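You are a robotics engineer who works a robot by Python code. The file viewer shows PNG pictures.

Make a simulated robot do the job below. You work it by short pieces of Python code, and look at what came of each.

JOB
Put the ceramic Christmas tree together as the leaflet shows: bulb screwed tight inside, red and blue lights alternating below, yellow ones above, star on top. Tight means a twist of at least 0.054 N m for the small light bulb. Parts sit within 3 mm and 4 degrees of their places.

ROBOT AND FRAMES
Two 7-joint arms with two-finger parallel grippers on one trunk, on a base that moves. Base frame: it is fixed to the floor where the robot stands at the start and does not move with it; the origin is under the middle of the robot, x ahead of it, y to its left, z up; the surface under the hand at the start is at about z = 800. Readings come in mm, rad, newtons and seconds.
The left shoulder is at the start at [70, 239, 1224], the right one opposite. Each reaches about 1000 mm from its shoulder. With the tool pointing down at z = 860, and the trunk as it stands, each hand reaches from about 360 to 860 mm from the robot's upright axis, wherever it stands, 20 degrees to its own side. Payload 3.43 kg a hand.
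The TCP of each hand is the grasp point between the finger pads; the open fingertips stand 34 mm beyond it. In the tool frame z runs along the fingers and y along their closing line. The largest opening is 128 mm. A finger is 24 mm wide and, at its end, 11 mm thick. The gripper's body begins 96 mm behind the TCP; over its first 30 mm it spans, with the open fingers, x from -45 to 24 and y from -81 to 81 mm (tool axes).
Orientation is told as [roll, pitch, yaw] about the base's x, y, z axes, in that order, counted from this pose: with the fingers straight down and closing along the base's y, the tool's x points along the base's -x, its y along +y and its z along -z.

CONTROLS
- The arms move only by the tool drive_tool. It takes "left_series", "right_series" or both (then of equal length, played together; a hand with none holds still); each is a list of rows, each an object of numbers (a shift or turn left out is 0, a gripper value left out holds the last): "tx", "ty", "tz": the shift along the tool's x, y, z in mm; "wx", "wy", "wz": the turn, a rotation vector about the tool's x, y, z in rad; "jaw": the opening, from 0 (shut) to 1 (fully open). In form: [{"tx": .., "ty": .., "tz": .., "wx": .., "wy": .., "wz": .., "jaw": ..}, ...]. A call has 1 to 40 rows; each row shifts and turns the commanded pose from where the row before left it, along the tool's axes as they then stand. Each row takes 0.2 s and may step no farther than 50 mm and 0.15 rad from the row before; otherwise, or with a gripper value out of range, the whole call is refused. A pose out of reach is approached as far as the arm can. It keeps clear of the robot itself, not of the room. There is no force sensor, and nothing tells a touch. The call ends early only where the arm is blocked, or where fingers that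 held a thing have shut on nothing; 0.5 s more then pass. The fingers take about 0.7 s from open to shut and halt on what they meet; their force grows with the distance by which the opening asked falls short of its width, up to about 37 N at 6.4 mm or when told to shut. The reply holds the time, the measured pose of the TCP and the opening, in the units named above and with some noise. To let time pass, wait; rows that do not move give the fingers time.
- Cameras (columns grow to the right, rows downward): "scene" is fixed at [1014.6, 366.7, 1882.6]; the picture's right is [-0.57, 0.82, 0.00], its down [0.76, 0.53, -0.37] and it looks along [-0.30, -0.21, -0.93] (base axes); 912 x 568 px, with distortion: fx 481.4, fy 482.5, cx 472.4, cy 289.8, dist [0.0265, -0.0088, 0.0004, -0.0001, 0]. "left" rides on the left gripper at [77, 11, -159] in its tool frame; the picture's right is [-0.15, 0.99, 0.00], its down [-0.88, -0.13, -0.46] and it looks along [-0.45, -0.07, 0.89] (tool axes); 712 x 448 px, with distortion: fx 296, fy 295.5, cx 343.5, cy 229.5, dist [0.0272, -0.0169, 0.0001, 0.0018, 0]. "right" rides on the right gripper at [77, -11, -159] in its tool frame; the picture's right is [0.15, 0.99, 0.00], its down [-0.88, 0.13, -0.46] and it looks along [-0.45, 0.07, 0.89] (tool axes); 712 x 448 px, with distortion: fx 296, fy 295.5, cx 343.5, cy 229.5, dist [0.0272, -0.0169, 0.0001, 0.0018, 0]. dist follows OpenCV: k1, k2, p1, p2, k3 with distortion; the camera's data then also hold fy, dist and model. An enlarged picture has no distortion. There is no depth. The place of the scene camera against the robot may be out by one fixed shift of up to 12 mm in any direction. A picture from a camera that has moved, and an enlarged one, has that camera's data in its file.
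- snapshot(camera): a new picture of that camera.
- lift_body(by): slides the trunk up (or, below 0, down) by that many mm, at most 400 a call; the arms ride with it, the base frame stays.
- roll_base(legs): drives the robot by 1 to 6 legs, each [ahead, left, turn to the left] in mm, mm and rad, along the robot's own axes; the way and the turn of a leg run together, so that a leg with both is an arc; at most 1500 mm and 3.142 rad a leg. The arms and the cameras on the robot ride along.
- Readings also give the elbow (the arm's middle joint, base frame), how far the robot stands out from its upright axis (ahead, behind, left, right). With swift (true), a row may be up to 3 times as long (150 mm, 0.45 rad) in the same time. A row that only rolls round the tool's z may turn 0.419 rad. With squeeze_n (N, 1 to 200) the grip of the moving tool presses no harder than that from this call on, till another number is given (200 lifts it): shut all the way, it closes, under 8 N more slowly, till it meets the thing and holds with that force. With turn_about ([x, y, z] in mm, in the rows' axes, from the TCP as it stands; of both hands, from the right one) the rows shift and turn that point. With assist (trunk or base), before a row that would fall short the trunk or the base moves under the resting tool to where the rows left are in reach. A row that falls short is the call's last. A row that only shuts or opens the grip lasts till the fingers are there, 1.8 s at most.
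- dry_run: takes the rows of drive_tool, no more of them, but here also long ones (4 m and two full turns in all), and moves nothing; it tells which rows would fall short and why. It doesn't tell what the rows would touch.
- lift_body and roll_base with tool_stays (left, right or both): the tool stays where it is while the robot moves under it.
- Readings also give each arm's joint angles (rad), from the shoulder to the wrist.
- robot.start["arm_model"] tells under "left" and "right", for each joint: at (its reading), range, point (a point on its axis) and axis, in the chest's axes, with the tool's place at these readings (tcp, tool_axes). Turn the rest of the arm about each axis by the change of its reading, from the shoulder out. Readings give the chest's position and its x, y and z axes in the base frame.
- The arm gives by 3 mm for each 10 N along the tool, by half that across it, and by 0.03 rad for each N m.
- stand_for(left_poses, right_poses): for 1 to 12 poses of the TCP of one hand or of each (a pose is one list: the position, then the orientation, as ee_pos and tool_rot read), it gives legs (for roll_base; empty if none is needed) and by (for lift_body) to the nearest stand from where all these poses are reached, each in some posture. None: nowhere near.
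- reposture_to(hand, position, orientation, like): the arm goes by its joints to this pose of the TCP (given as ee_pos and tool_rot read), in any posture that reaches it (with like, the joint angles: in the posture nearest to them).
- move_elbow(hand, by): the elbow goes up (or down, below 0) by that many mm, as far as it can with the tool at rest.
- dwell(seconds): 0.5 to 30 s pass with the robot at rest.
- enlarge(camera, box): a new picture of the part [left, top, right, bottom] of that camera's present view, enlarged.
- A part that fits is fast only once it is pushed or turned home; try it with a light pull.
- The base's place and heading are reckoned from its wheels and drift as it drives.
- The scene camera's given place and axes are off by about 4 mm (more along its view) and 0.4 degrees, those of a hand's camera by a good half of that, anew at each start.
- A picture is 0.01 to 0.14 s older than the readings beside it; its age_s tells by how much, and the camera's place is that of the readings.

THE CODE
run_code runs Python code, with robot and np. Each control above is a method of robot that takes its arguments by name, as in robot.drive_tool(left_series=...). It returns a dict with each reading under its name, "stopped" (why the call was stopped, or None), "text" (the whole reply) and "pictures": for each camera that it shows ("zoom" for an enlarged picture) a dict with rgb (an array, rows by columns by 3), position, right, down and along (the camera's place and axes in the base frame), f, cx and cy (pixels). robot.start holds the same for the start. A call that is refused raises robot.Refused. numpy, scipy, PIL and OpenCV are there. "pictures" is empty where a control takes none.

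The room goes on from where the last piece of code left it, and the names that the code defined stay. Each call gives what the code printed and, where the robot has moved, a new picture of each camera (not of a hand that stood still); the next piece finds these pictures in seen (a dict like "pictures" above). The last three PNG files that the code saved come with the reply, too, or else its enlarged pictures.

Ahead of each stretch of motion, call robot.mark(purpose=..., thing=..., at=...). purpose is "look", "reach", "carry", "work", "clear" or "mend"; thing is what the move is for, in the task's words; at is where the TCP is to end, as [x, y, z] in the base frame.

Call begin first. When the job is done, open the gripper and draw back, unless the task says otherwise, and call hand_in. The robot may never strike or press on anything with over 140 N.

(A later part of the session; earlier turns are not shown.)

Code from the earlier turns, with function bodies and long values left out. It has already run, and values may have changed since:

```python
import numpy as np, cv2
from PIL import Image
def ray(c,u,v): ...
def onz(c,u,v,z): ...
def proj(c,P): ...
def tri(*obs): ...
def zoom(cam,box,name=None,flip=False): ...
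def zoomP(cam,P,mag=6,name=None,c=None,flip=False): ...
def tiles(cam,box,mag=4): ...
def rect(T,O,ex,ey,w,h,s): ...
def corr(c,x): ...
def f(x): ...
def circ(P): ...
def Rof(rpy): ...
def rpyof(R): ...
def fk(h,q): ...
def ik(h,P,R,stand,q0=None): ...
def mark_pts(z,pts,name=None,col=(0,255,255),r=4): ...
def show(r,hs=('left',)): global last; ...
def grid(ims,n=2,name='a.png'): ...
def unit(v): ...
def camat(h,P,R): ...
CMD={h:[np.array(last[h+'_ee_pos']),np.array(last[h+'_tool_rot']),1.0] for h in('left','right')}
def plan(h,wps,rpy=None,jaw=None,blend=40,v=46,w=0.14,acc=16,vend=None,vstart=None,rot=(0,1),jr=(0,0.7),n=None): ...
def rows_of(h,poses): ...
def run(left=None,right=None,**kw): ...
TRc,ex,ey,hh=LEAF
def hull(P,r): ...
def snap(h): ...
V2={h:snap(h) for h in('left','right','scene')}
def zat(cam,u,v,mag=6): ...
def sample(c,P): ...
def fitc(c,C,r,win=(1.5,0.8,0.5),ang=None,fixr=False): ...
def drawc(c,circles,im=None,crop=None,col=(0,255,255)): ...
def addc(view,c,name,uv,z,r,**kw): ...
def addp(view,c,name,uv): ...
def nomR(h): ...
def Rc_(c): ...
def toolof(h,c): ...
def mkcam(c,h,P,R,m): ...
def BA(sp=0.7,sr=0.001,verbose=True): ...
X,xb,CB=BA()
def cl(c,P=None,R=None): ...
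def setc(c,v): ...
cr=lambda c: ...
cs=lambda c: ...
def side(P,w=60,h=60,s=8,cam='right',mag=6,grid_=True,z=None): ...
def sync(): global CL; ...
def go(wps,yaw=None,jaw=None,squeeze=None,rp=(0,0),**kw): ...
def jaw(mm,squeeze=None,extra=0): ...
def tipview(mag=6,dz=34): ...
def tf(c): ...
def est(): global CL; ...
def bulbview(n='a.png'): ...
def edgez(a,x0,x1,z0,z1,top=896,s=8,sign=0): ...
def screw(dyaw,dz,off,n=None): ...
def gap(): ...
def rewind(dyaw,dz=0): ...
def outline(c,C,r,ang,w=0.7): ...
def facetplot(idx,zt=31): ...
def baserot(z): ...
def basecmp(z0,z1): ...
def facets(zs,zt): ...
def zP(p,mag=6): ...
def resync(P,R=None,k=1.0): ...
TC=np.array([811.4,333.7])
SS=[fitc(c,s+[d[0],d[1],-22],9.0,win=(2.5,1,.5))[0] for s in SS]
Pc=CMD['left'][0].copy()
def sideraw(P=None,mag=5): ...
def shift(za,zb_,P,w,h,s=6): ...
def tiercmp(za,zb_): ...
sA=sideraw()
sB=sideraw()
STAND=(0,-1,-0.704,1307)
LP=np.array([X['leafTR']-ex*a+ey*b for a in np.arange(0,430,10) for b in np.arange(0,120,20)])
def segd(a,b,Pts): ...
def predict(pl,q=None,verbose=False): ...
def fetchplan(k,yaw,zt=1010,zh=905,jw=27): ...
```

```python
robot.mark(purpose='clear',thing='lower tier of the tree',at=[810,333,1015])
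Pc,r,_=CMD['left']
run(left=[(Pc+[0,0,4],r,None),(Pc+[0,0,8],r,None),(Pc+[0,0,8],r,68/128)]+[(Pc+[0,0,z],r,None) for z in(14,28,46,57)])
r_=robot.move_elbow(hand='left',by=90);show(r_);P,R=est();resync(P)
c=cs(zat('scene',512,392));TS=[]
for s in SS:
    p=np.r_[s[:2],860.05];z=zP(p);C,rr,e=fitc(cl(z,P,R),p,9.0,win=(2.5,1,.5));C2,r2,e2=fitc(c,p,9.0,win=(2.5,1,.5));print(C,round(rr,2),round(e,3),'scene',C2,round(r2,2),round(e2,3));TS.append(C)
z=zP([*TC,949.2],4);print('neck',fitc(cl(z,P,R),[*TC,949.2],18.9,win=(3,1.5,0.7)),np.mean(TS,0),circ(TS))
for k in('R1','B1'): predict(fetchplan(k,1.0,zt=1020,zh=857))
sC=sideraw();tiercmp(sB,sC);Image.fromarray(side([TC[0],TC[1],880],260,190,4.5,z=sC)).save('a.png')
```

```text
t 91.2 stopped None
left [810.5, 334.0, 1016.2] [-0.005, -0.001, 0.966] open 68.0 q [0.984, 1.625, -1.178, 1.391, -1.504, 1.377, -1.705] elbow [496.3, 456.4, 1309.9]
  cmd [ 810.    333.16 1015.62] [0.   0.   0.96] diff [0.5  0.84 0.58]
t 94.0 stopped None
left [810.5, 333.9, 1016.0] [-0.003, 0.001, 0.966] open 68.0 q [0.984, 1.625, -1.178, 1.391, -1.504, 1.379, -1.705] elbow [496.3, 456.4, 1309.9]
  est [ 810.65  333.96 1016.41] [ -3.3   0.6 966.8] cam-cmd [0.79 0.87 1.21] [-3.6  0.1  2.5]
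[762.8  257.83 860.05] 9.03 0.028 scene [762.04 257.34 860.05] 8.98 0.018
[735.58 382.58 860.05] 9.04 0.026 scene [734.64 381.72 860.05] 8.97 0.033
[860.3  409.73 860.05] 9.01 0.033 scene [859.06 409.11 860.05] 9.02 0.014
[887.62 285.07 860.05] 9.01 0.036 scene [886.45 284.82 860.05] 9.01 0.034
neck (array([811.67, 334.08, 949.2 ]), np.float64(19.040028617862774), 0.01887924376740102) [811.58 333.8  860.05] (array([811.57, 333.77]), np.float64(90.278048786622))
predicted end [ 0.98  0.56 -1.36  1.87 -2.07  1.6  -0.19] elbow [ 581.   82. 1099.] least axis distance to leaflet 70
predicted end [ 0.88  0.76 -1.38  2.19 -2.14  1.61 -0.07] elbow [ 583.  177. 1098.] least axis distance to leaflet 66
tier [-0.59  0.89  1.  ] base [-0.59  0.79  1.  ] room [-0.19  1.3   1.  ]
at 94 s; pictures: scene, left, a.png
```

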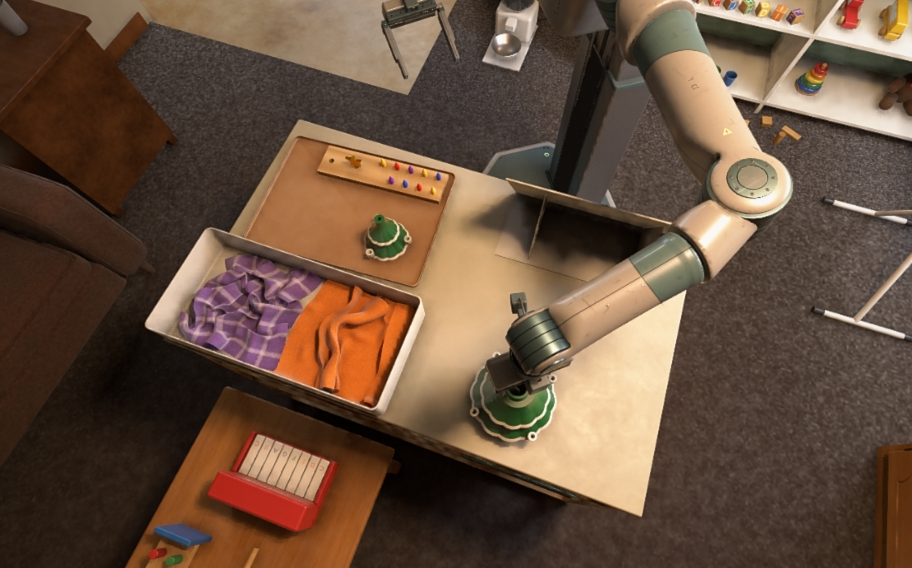

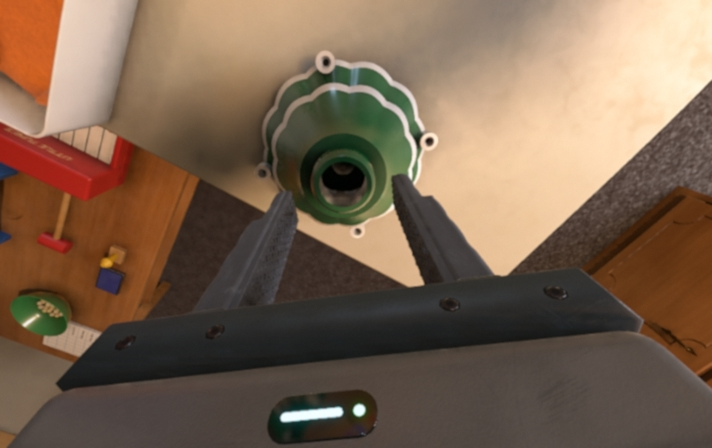

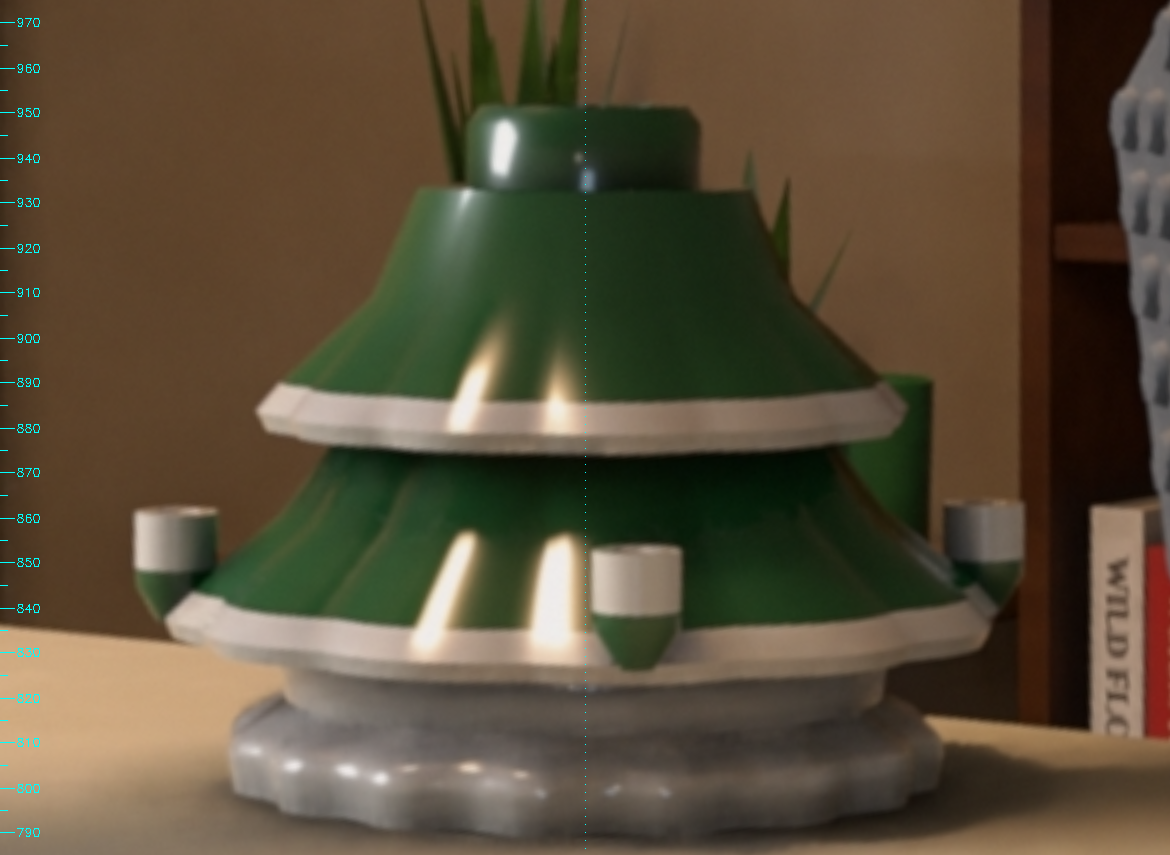

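```python
print(r_['text'].split('\n')[0],[k for k in r_ if k not in robot.start])
TC=np.array([811.2,333.6]);ZLS=860.5
ang0=np.degrees(np.arctan2(*(TS[2]-TS[0])[1::-1]));print(ang0)
Pc=CMD['left'][0];L=X['R1'];YR=np.radians(ang0)
pl=plan('left',[[730,60,1016],[L[0],L[1],1000],[L[0],L[1],960]],[0,0,YR],jaw=27,blend=[150,35],jr=(0.2,0.8))
q,m=predict(pl);t=robot.dry_run(left_series=rows_of('left',pl))['text'];print(len(pl),t);assert t.startswith('every') and m>110
robot.mark(purpose='reach',thing='red light',at=[L[0],L[1],857])
run(left=pl)
r_=robot.move_elbow(hand='left',by=120);show(r_);P,R=est();resync(P)
```

```text
time: 94.0 []
57.30657721784819
predicted end [ 1.12  0.57 -1.28  1.98 -1.9   1.75 -0.11] elbow [ 603.   71. 1148.] least axis distance to leaflet 116
18 every row is in reach
t 98.8 stopped None
left [484.4, -244.9, 960.5] [-0.004, 0.003, 1.0] open 26.9 q [1.155, 0.581, -1.335, 1.991, -1.895, 1.702, -0.093] elbow [607.2, 72.5, 1160.0]
  cmd [ 481.99 -240.81  960.  ] [0. 0. 1.] diff [ 2.41 -4.09  0.5 ]
t 100.1 stopped None
left [484.3, -245.0, 960.5] [-0.004, 0.003, 1.0] open 26.9 q [1.511, 0.581, -1.803, 1.991, -1.737, 1.347, -0.003] elbow [625.8, 53.4, 1272.0]
  est [ 485.03 -244.56  960.8 ] [ -4.4   3.1 999.6] cam-cmd [ 3.77 -3.31  1.11] [-4.8  3.2 -0.9]
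at 100 s; pictures: scene, left
```

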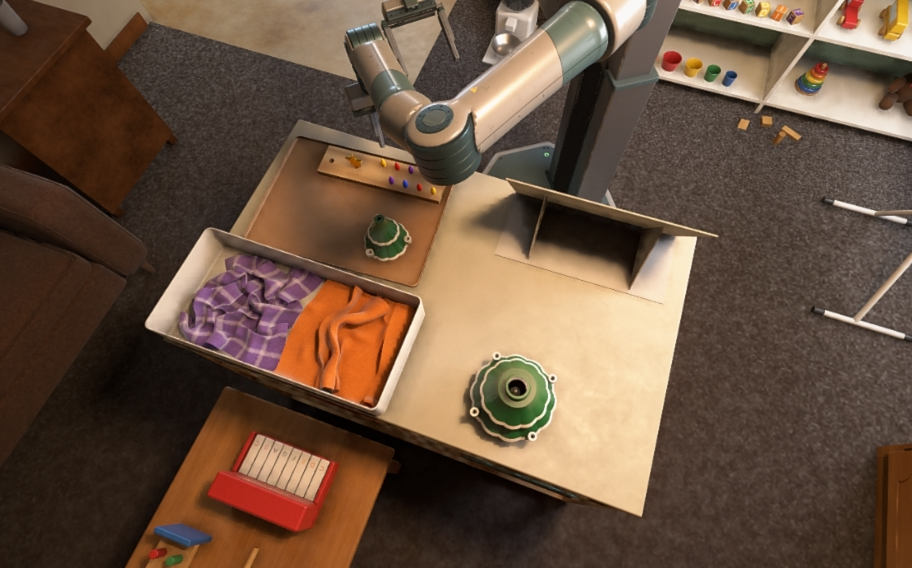

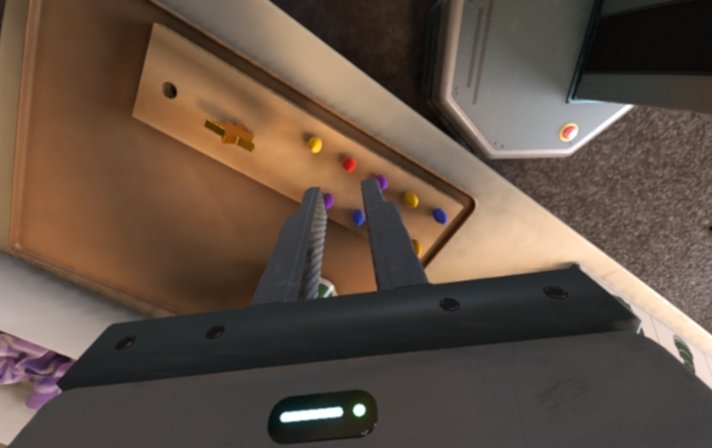

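```python
CMD['left'][1][2]+=0.005
def fitlight(z,P,R,L,zb=820.3):
    c=cl(z,P,R);y=np.degrees(rpyof(R)[2])
    A,ra,ea=fitc(c,[L[0],L[1],zb+0.3],6.3,win=(2.5,1.2,0.5),ang=y+180+np.arange(-75,76,3),fixr=True)
    B,rb,eb=fitc(c,[L[0],L[1],zb+12],6.5,win=(2.5,1.2,0.5),ang=y+np.r_[np.arange(-85,-35,2),np.arange(35,85,2)],fixr=True)
    print('  light foot',A,round(ea,3),'shoulder',B,round(eb,3));return A,B,drawc(c,[(A,6.3),(B,6.5),([L[0],L[1],zb+27.2],1)],crop=240)
z=zP(L-[0,0,15]);A,B,im=fitlight(z,P,R,L);print(L)
assert np.linalg.norm(A[:2]-L[:2])<1.8
g=np.r_[A[:2],857.5]
pl=plan('left',[[g[0],g[1],915],g],[0,0,YR],jaw=24,v=30,acc=10);q,m=predict(pl);assert m>110
run(left=pl);P,R=est()
z=tipview(6,34);A,B,im2=fitlight(z,P,R,L);print('tool',R.T@(A-P),R.T@(B-P))
grid([z,side(L-[0,0,12],56,56,8),np.hstack([im,im2])],2)
```

```text
light foot [ 482.42 -241.23  820.6 ] 0.027 shoulder [ 482.27 -241.31  832.3 ] 0.06
[ 481.99 -240.81  847.38]
predicted end [ 1.35  0.54 -1.88  1.87 -1.88  1.24 -0.03] elbow [ 617.   45. 1214.] least axis distance to leaflet 172
t 102.0 stopped None
left [483.4, -240.4, 857.2] [-0.003, 0.002, 1.0] open 23.7 q [1.356, 0.548, -1.883, 1.885, -1.901, 1.232, -0.016] elbow [620.0, 48.0, 1212.2]
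  cmd [ 482.42 -241.23  857.5 ] [0. 0. 1.] diff [ 0.98  0.83 -0.3 ]
  est [ 483.8  -240.1   857.54] [  -2.8    1.3 1000.5] cam-cmd [1.78 1.43 0.39] [-2.7  0.6  0.8]
  light foot [ 482.39 -240.63  820.6 ] 0.034 shoulder [ 481.97 -241.01  832.3 ] 0.112
tool [ 1.16  1.01 36.94] [ 1.73  1.12 25.24]
at 102 s; pictures: scene, left, a.png
```

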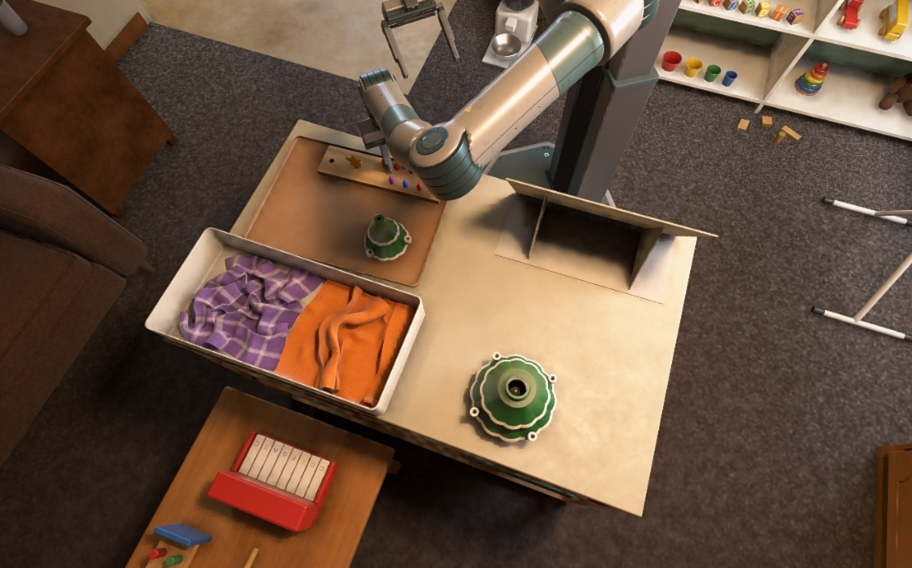

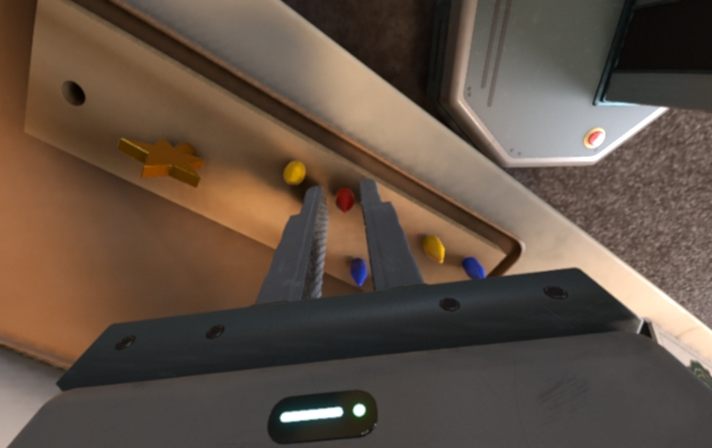

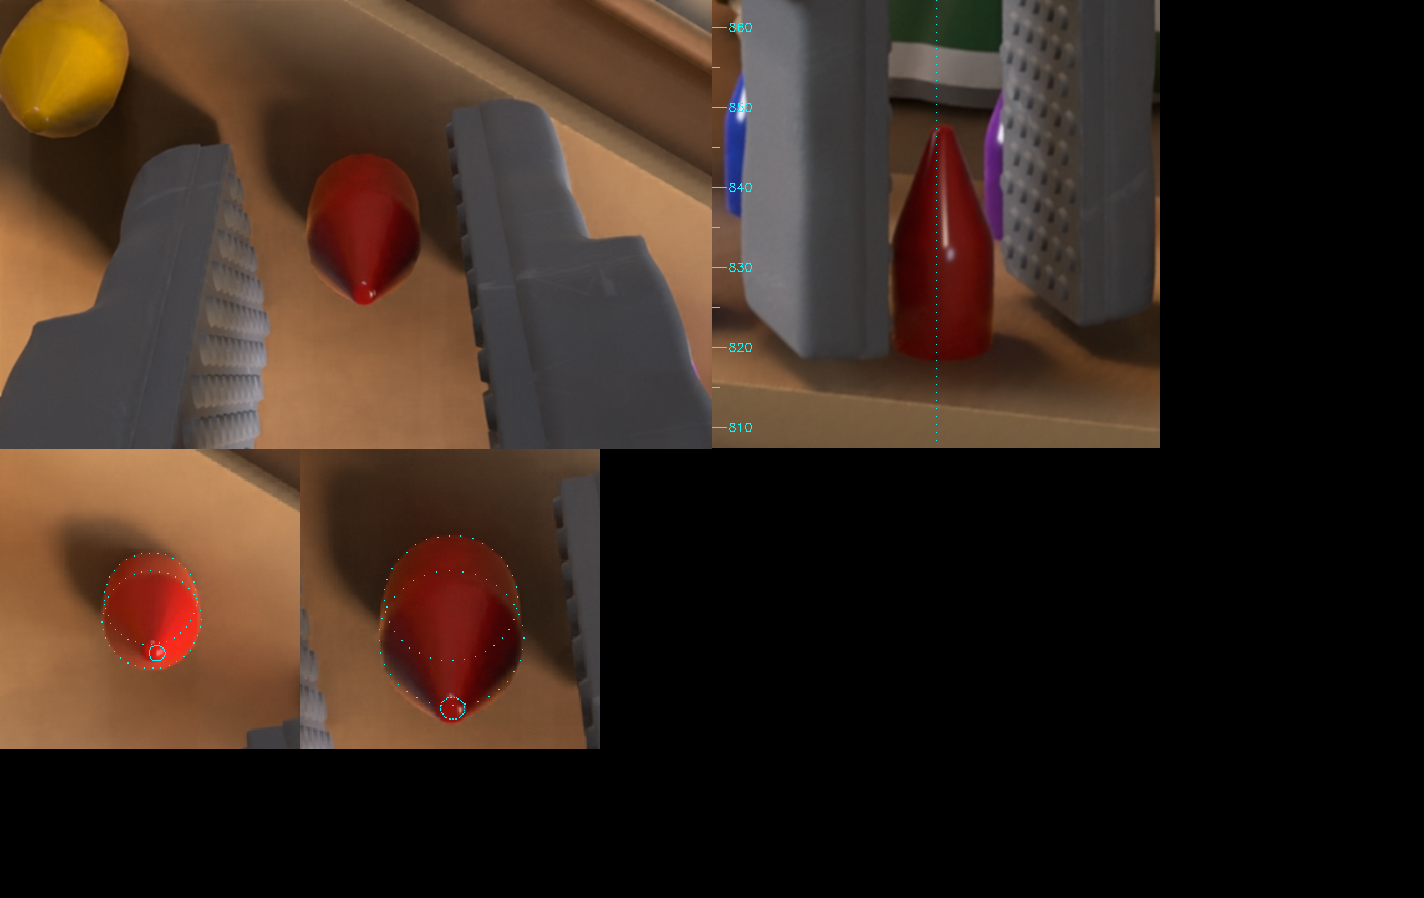

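```python
def grip_light(o,sq=25):
    Pc,r,j=CMD['left'];Pg=Pc+Rof(r)@np.array([0,0.5*o[1] if abs(o[1])<1.2 else o[1]-0.6*np.sign(o[1]),0])
    run(left=[(Pg,r,20/128),(Pg,r,0.0)],squeeze_n=sq)
def inhand(z,zf,x0=0.):
    c=tf(z);A,ra,ea=fitc(c,[x0,0,zf],6.3,win=(2.5,1.2,0.5),ang=np.arange(-60,61,3),fixr=True)
    return A,ea
grip_light(R.T@(A-P));P,R=est();zf=(P[2]+857.5)/2-820.6
ZG=tipview(6,34);A0,e=inhand(ZG,zf,1.2);print('in hand',A0,e)
S=np.r_[TC+90*np.array([np.cos(YR+np.pi),np.sin(YR+np.pi)]),ZLS];print(S)
assert 11<last['left_opening']<14
def carryplan(S,yaw,off,zt=975,hover=59,via=[700,60]):
    Pc=CMD['left'][0];tg=S+[0,0,hover]-Rof([0,0,yaw])@np.array([off[0],off[1],0])
    return plan('left',[[Pc[0],Pc[1],zt],[via[0],via[1],zt],[tg[0],tg[1],zt],tg],[0,0,yaw],blend=[zt-Pc[2]-45,150,min(45,(zt-tg[2])*0.75)],rot=(0.08,0.9),vstart=(10,10),vend=(20,15))
resync(P);pl=carryplan(S,YR,A0)
q,m=predict(pl);t=robot.dry_run(left_series=rows_of('left',pl))['text'];print(len(pl),t);assert t.startswith('every') and m>110
sG=side(L-[0,0,12],56,56,8)
robot.mark(purpose='carry',thing='red light',at=list(S+[0,0,37]))
run(left=pl);P,R=est();ZH=tipview(6,34);print('in hand',inhand(ZH,zf,1.2))
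grid([ZG,sG,ZH,side(S+[0,0,15],70,70,6.4)],2)
```

```text
t 102.7 stopped None
left [482.4, -239.3, 858.8] [-0.004, 0.002, 1.001] open 11.5 q [1.356, 0.548, -1.883, 1.887, -1.899, 1.234, -0.014] elbow [620.0, 48.0, 1212.2]
  cmd [ 482.   -240.95  857.5 ] [0. 0. 1.] diff [0.4  1.65 1.3 ]
  est [ 482.92 -239.28  858.92] [ -2.6   0.8 999.7] cam-cmd [1.44 1.7  1.55] [-1.1 -0.5 -1.7]
in hand [ 0.93 -0.09 37.61] 0.0221615771356638
[762.59 257.86 860.5 ]
predicted end [ 1.52  1.56 -1.93  1.58 -1.58  1.16 -1.41] elbow [ 512.  440. 1290.] least axis distance to leaflet 177
20 every row is in reach
t 107.9 stopped None
left [763.3, 259.6, 916.1] [-0.002, 0.002, 1.001] open 11.5 q [1.417, 1.562, -1.841, 1.593, -1.583, 1.143, -1.405] elbow [510.5, 440.5, 1289.0]
  cmd [763.02 258.69 919.5 ] [0. 0. 1.] diff [ 0.28  0.91 -3.4 ]
  est [763.28 259.28 916.63] [  -1.6    1.4 1000.5] cam-cmd [ 0.24  0.26 -2.34] [-1.2  0.7 -0.2]
in hand (array([ 0.99, -0.07, 37.61]), 0.030212762250992675)
at 108 s; pictures: scene, left, a.png
```

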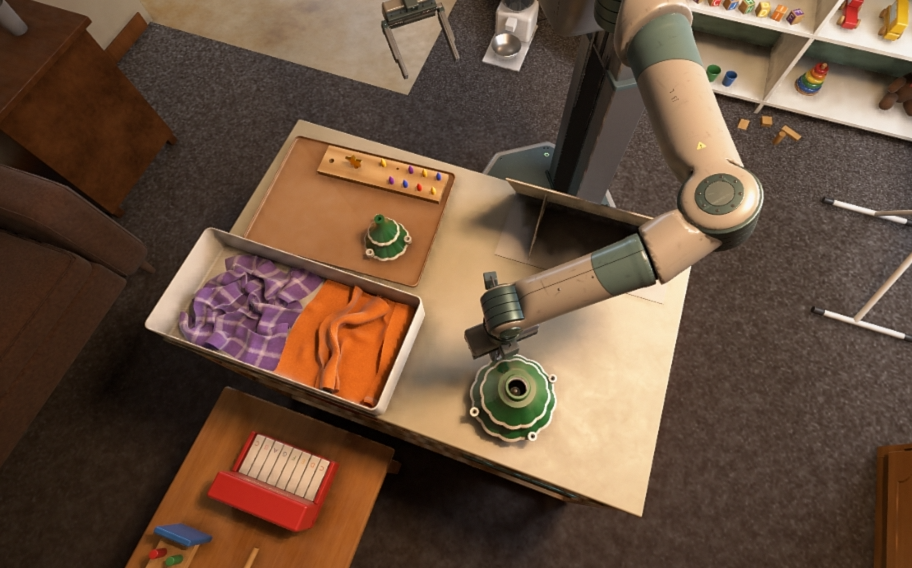

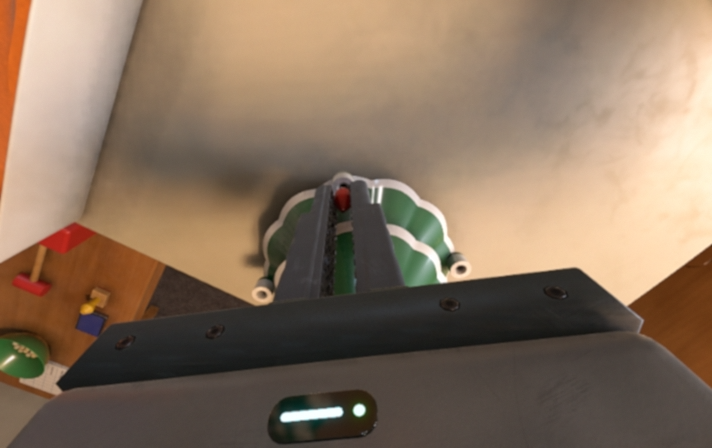

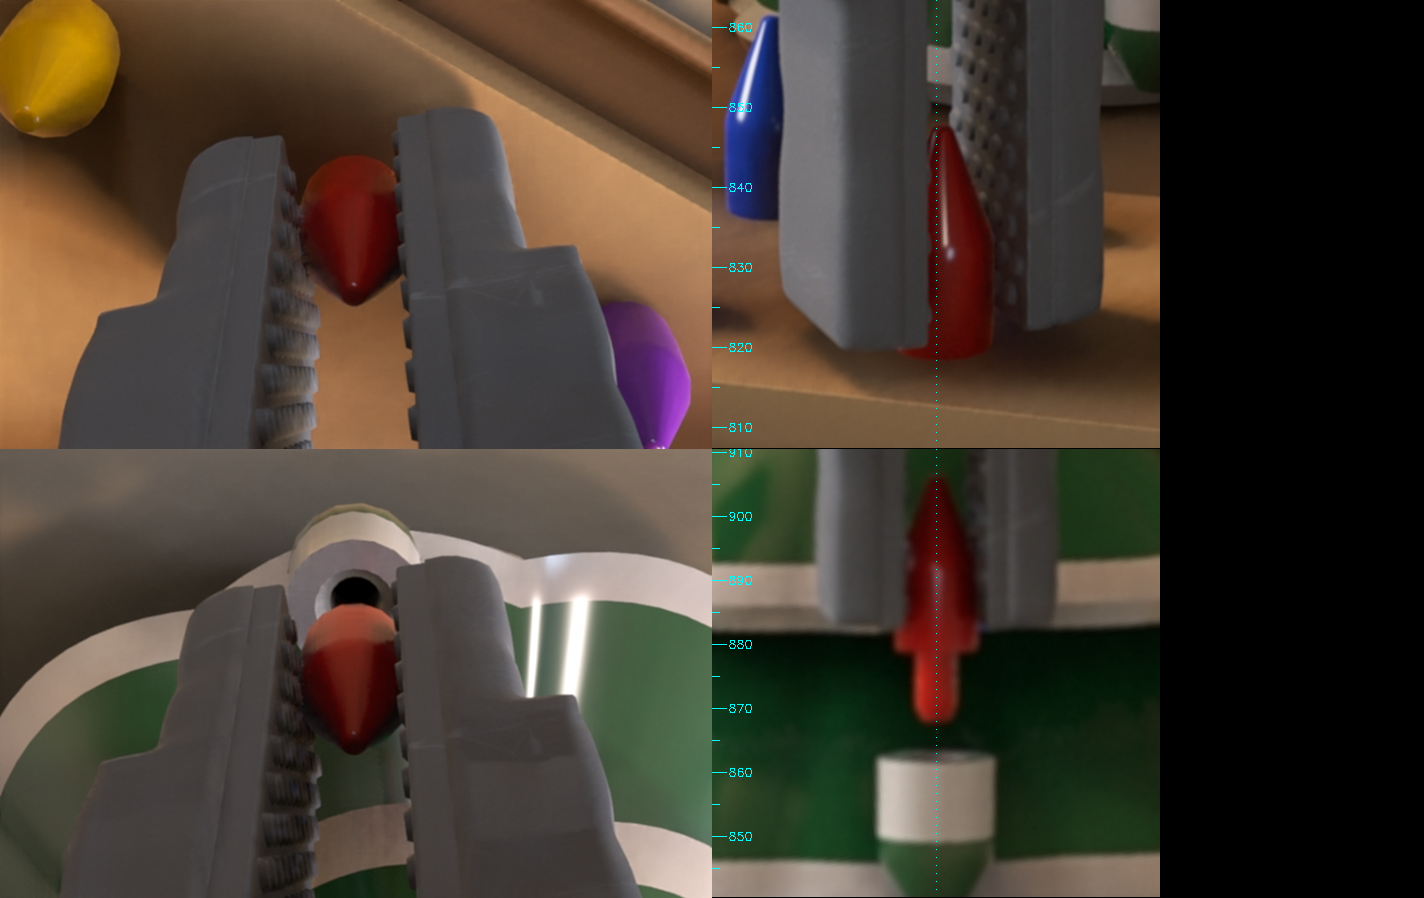

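```python
ZLS=861.0;S[2]=ZLS
def lowsock(k): a=YR+k*np.pi/2;return np.r_[TC+90*np.array([np.cos(a),np.sin(a)]),ZLS]
def aim(S,A0,z,P,R,ro=9.0,ri=4.75,peg=12):
    c=cl(z,P,R);y=np.degrees(rpyof(R)[2])+180
    C,_,e=fitc(c,S,ro,win=(3,1.5,0.6),ang=y+np.arange(-50,51,2),fixr=True)
    C2,_,e2=fitc(c,C,ri,win=(0.8,0.5),ang=y+np.arange(-85,86,3),fixr=True)
    tip=P+R@(A0+[0,0,peg]);d=C-tip
    print('  socket',C,round(e,3),'mouth',C2,round(e2,3),'tip',tip,'move',d,'tool',R.T@np.r_[d[:2],0])
    return d,drawc(c,[(C,ro),(C2,ri)])
d,im=aim(S,A0,ZH,P,R)
N=[]
for k in(1,3):
    z=zP(lowsock(k));C,rr,e=fitc(cl(z,P,R),lowsock(k),9.0,win=(2.5,1,.5));print(C,rr,e);N.append(C)
cam=cl(CL,P,R)['position'];s=180/np.linalg.norm(N[0]-N[1]);print('z from spacing',cam[2]+(ZLS-cam[2])*s,cam+(np.mean(N,0)-cam)*s)
Image.fromarray(im).save('a.png')
```

```text
socket [760.85 256.08 861.  ] 0.05 mouth [760.39 255.37 861.  ] 0.07 tip [762.88 258.35 867.02] move [-2.03 -2.26 -6.02] tool [3.   0.48 0.  ]
[735.82 382.56 861.  ] 8.95324415214043 0.027160931254517035
[887.72 286.01 861.  ] 9.001990490631295 0.02929728903231764
z from spacing 860.9861841866699 [811.78 334.29 860.99]
at 108 s; pictures: a.png
```

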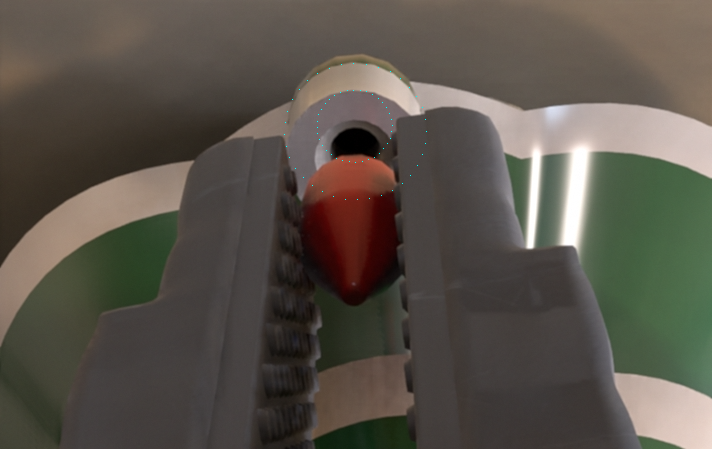

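```python
def ringscore(c,C,r,ang,d=0.25):
    a=np.radians(ang);D=np.c_[np.cos(a),np.sin(a),0*a];C=np.array(C)[:,None,:]
    g=np.linalg.norm(np.log(sample(c,C+(r+d)*D)+15)-np.log(sample(c,C+(r-d)*D)+15),axis=-1);return np.minimum(g,0.35).mean(1)
def findsock(c,S,y,ro=9.0,ri=4.75,rng=3):
    G=np.array([[a,b,0] for a in np.arange(-rng,rng+.01,0.15) for b in np.arange(-rng,rng+.01,0.15)])+S
    sc=ringscore(c,G,ro,y+np.arange(-50,51,3))+ringscore(c,G,ri,y+np.arange(-85,86,5));C=G[sc.argmax()]
    C1,_,e=fitc(c,C,ro,win=(0.5,0.4),ang=y+np.arange(-50,51,2),fixr=True)
    C2,_,e2=fitc(c,C,ri,win=(0.5,0.4),ang=y+np.arange(-85,86,3),fixr=True)
    return C1,C2,e,e2
def aim(S,A0,z,P,R,ro=9.0,ri=4.75,peg=12):
    c=cl(z,P,R);y=np.degrees(rpyof(R)[2])+180
    C,C2,e,e2=findsock(c,S,y,ro,ri);tip=P+R@(A0+[0,0,peg]);d=(C+C2)/2-tip
    print('  socket',C,round(e,3),'mouth',C2,round(e2,3),'tip',tip,'move',d,'tool',R.T@np.r_[d[:2],0])
    return d,drawc(c,[(C,ro),(C2,ri)])
d,im=aim(S,A0,ZH,P,R);Image.fromarray(im).save('a.png')
```

```text
socket [763.2 258.7 861. ] 0.02 mouth [762.86 258.35 861.  ] 0.043 tip [762.88 258.35 867.02] move [ 0.15  0.18 -6.02] tool [-0.23 -0.04 -0.  ]
at 108 s; pictures: a.png
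```

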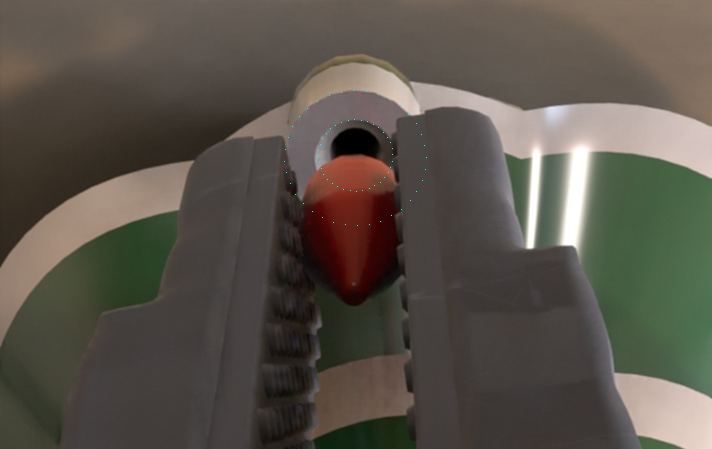

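```python
import functools
aim=functools.partial(aim,ri=5.1)
d,im=aim(S,A0,ZH,P,R)
s0=sideraw(mag=6);resync(P);Pc=CMD['left'][0].copy();zseat=Pc[2]+d[2]-12;print(zseat)
go([Pc+[d[0],d[1],-4],np.r_[Pc[:2]+d[:2],zseat-0.3]],yaw=YR,v=5,acc=3,blend=2);P,R=est()
s1=sideraw(mag=6);tiercmp(s0,s1);ZI=tipview(6,34);print('in hand',inhand(ZI,zf,1.0))
grid([ZI,side(S+[0,0,10],56,56,8,z=s1)],2)
```

```text
socket [763.2 258.7 861. ] 0.021 mouth [763.16 258.59 861.  ] 0.024 tip [762.88 258.35 867.02] move [ 0.3   0.3  -6.02] tool [-0.41 -0.09 -0.  ]
898.6106601415578
rows 6
t 109.3 stopped None
left [763.3, 258.2, 899.5] [0.0, 0.0, 0.999] open 11.5 q [1.386, 1.541, -1.857, 1.576, -1.581, 1.098, -1.4] elbow [514.0, 437.3, 1284.7]
  cmd [763.58 259.57 898.31] [0. 0. 1.] diff [-0.28 -1.37  1.19]
  est [763.9  258.44 899.92] [ -0.1  -0.9 999.7] cam-cmd [ 0.92 -0.88  2.02] [-0.2 -1.7  0.3]
tier [0.27 0.02 0.95] base [ 0.2 -0.   1. ] room [0.24 0.02 1.  ]
in hand (array([ 3.26,  0.06, 37.61]), 0.09444440035051709)
at 109 s; pictures: scene, left, a.png
```

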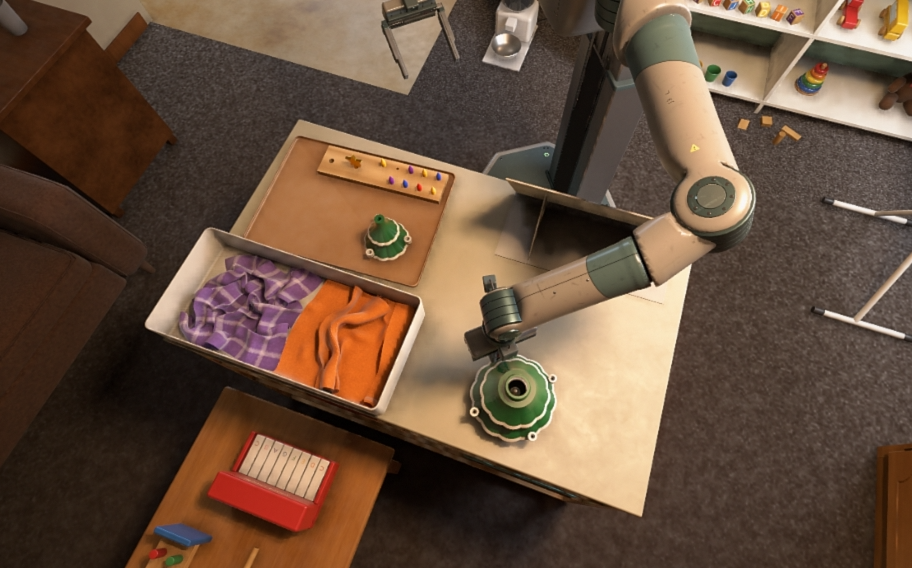

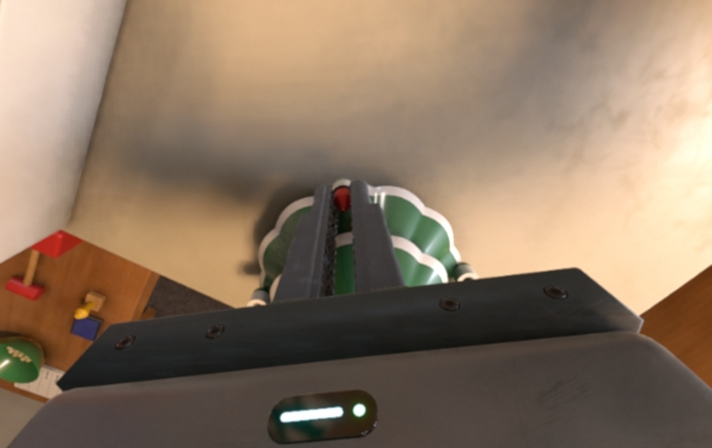

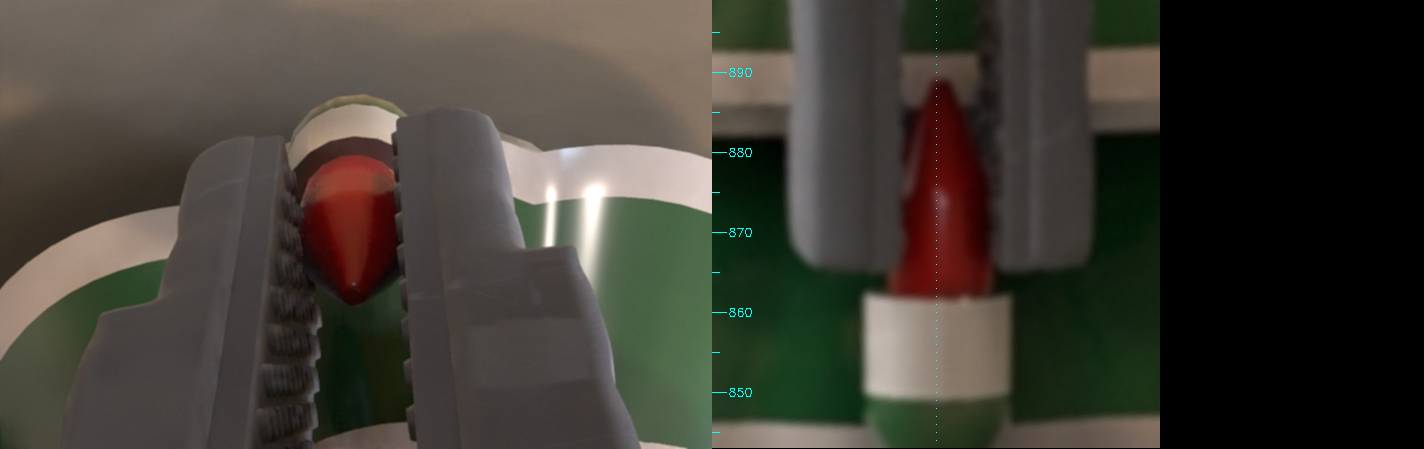

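```python
robot.mark(purpose='work',thing='red light',at=list(S+[0,0,37]))
Pc,r,_=CMD['left']
run(left=[(Pc+[0,0,-1],r,None),(Pc+[0,0,-2],r,None)]);P,R=est();s2=sideraw(mag=6);tiercmp(s1,s2)
print('light',shift(s1,s2,S+[0,0,22],8,16),'socket',shift(s1,s2,S+[0,0,-12],24,16),'finger',shift(s1,s2,S+[.777*14,-.63*14,10],14,16))
run(left=[(Pc+[0,0,0.5],r,None),(Pc+[0,0,0.5],r,0.0),(Pc+[0,0,0.5],r,None),(Pc+[0,0,2],r,None),(Pc+[0,0,3.5],r,None),(Pc+[0,0,4.5],r,None)],squeeze_n=1);P,R=est();s3=sideraw(mag=6);tiercmp(s1,s3)
print('light',shift(s1,s3,S+[0,0,22],8,16),'socket',shift(s1,s3,S+[0,0,-12],24,16),'finger',shift(s1,s3,S+[.777*14,-.63*14,10],14,16))
grid([side(S+[0,0,10],56,56,8,z=s) for s in(s1,s2,s3)],3);Image.fromarray(tipview(6,34)['rgb']).save('b.png')
```

```text
t 109.8 stopped None
left [763.3, 258.3, 899.5] [-0.002, 0.001, 0.999] open 11.5 q [1.384, 1.543, -1.857, 1.573, -1.58, 1.094, -1.403] elbow [514.0, 437.3, 1284.7]
  cmd [763.58 259.57 896.31] [0. 0. 1.] diff [-0.28 -1.27  3.19]
  est [763.51 257.91 899.93] [  -2.1    0.9 1000.1] cam-cmd [ 0.13 -2.06  4.05] [-2.2  0.8  1. ]
tier [-0.14 -0.3   1.  ] base [-0.16 -0.25  1.  ] room [-0.19 -0.36  1.  ]
light [-0.17 -0.3   1.  ] socket [-0.08 -0.26  1.  ] finger [-0.13 -0.33  0.99]
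t 111.4 stopped None
left [762.7, 258.5, 902.1] [-0.003, 0.003, 1.0] open 12.2 q [1.388, 1.548, -1.848, 1.578, -1.576, 1.103, -1.408] elbow [514.2, 436.7, 1286.2]
  cmd [763.58 259.57 902.81] [0. 0. 1.] diff [-0.88 -1.07 -0.71]
  est [763.56 258.57 903.11] [ -2.6   3.4 999. ] cam-cmd [ 0.85 -0.93  1.32] [-2.1  3.9 -2.3]
tier [-0.47 -0.16  0.99] base [-0.31 -0.12  1.  ] room [-0.3  -0.19  1.  ]
light [-0.39  1.55  0.58] socket [-0.29 -0.12  1.  ] finger [0.05 3.66 0.98]
at 111 s; pictures: scene, left, a.png, b.png
```

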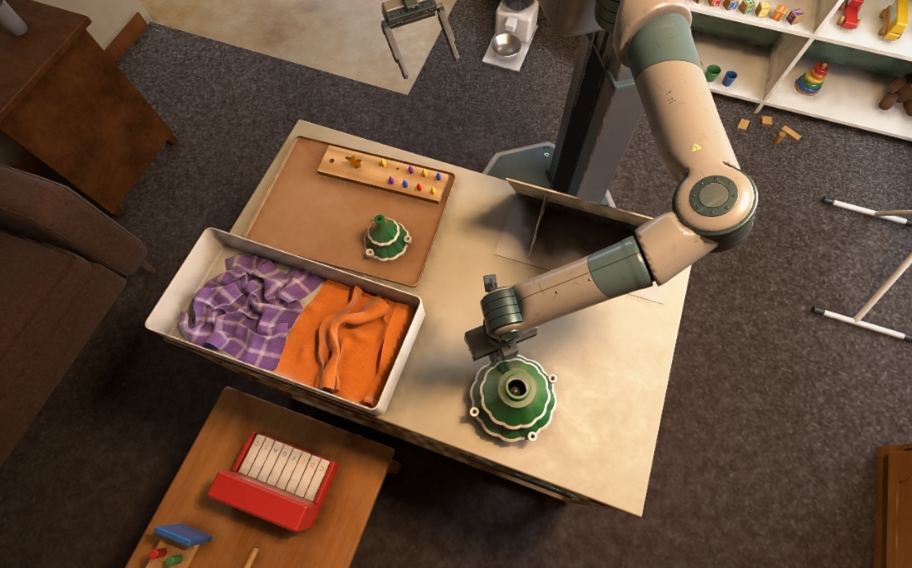

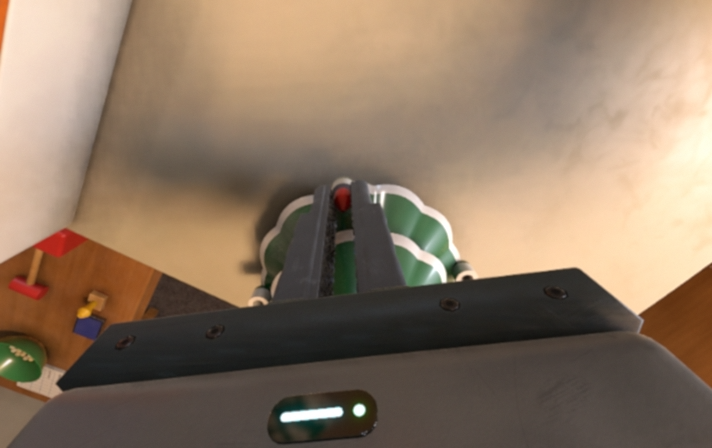

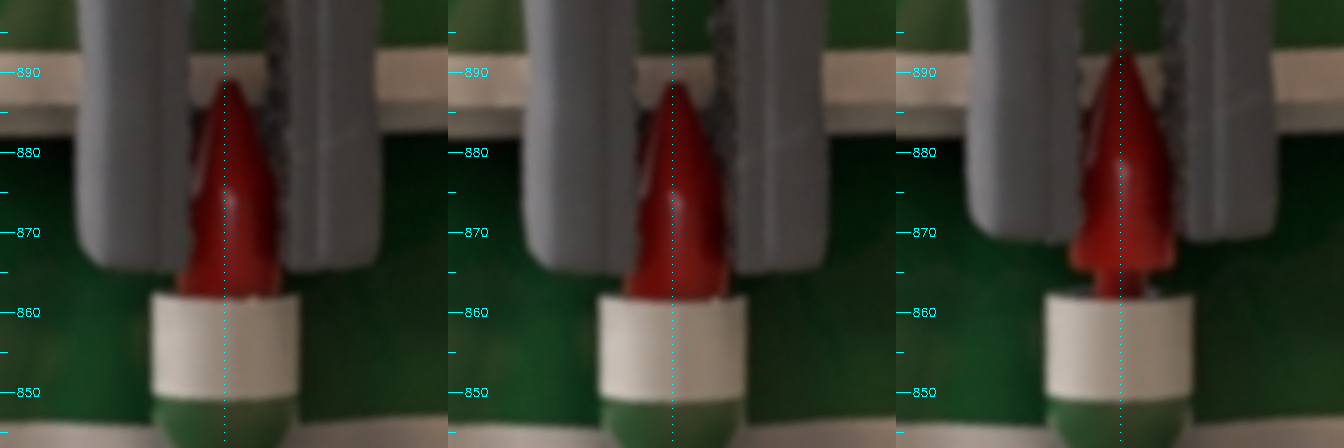

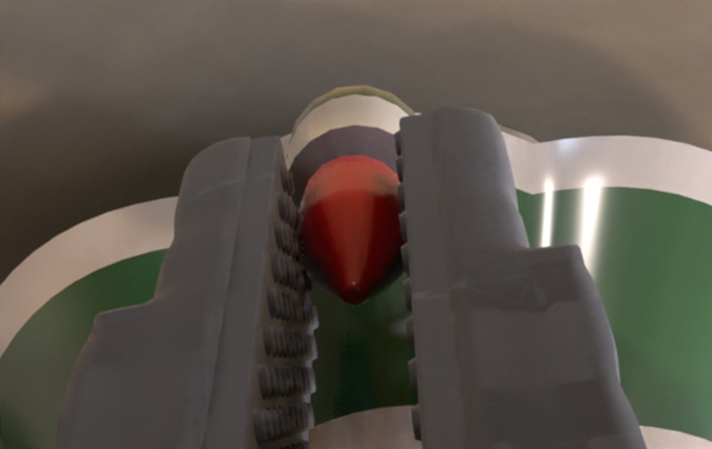

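```python
Pc0=Pc.copy()
run(left=[(Pc0+[0,0,4.5],r,0.0)]+[(Pc0+[0,0,z],r,None) for z in(9,14,18,18,14,9,4,1,-2,-4,-5.5)],squeeze_n=25);P,R=est();s4=sideraw(mag=6);tiercmp(s1,s4)
print('light',shift(s1,s4,S+[0,0,22],8,16),'socket',shift(s1,s4,S+[0,0,-12],24,16),'finger',shift(s1,s4,S+[.777*14,-.63*14,10],14,16))
grid([side(S+[0,0,10],56,56,8,z=s) for s in(s1,s4)]+[tipview(6,34)],3)
```

```text
t 113.9 stopped None
left [762.4, 259.0, 897.8] [-0.003, 0.003, 1.0] open 11.6 q [1.367, 1.541, -1.841, 1.567, -1.573, 1.089, -1.41] elbow [515.9, 436.2, 1286.3]
  cmd [763.58 259.57 892.81] [0. 0. 1.] diff [-1.18 -0.57  4.99]
  est [763.53 259.01 898.68] [ -3.8   2.8 999.8] cam-cmd [ 1.08 -0.56  6.75] [-4.5  2.5 -0.6]
tier [ 0.17 -0.77  1.  ] base [ 0.19 -0.68  1.  ] room [-0.03 -1.04  1.  ]
light [ 0.12 -0.78  0.99] socket [ 0.24 -0.71  1.  ] finger [ 0.24 -0.78  0.99]
at 114 s; pictures: scene, left
```

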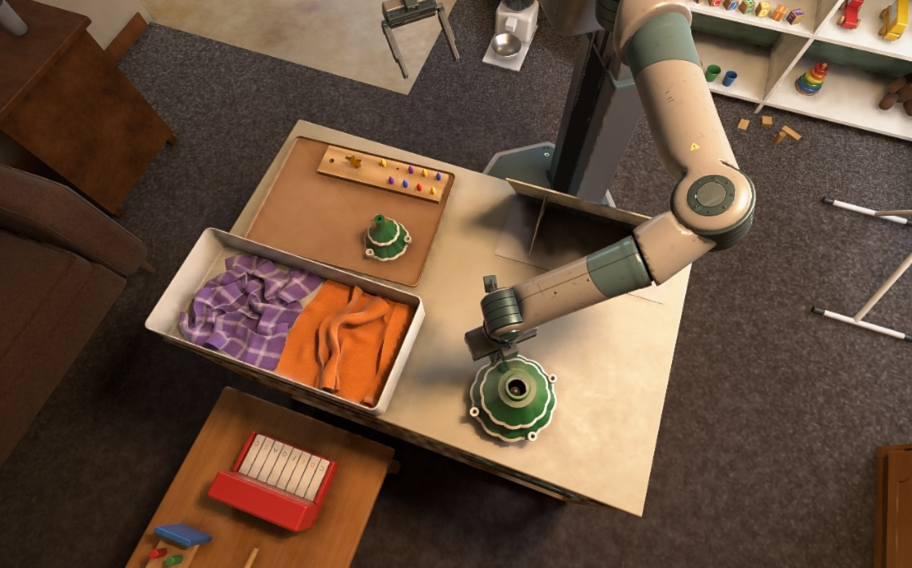

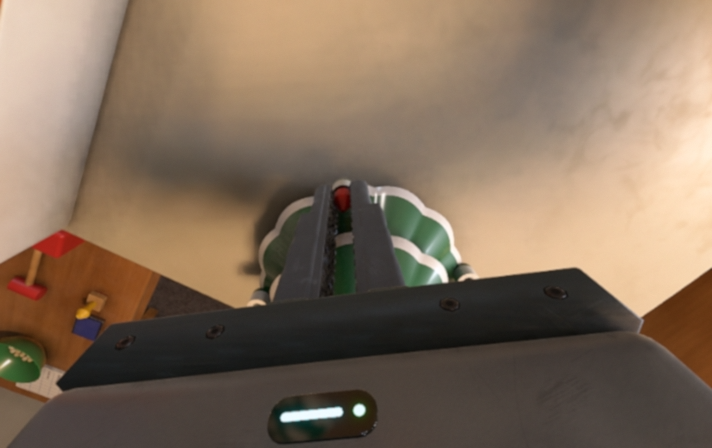

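```python
run(left=[(Pc0+[0,0,-2.5],r,None),(Pc0+[0,0,0.3],r,None)])
run(left=[(Pc0+[0,0,0.3],r,0.0),(Pc0+[0,0,0.3],r,None),(Pc0+[0,0,1.8],r,None),(Pc0+[0,0,3],r,None)],squeeze_n=1);P,R=est();s5=sideraw(mag=6);tiercmp(s1,s5)
print('socket',shift(s1,s5,S+[0,0,-12],24,16),'finger',shift(s1,s5,S+[.777*14,-.63*14,10],14,16))
grid([side(S+[0,0,10],56,56,8,z=s) for s in(s1,s4,s5)],3,'d.png')
```

```text
t 114.6 stopped None
left [762.5, 259.0, 897.8] [-0.003, 0.003, 1.0] open 11.6 q [1.367, 1.545, -1.838, 1.574, -1.576, 1.093, -1.407] elbow [515.9, 436.2, 1286.3]
  cmd [763.58 259.57 898.61] [0. 0. 1.] diff [-1.08 -0.57 -0.81]
t 115.8 stopped None
left [762.8, 258.9, 900.2] [-0.003, 0.003, 1.003] open 12.3 q [1.368, 1.55, -1.833, 1.581, -1.581, 1.1, -1.403] elbow [514.5, 439.9, 1286.0]
  cmd [763.58 259.57 901.31] [0. 0. 1.] diff [-0.78 -0.67 -1.11]
  est [763.29 259.2  901.38] [  -3.3    2.  1001.3] cam-cmd [ 0.19 -0.06  1.26] [-3.6  0.9 -0.5]
tier [-0.84 -0.18  0.99] base [-0.37 -0.16  1.  ] room [-0.34 -0.15  1.  ]
socket [-0.31 -0.16  1.  ] finger [-0.55  2.57  0.99]
at 116 s; pictures: scene, d.png
```

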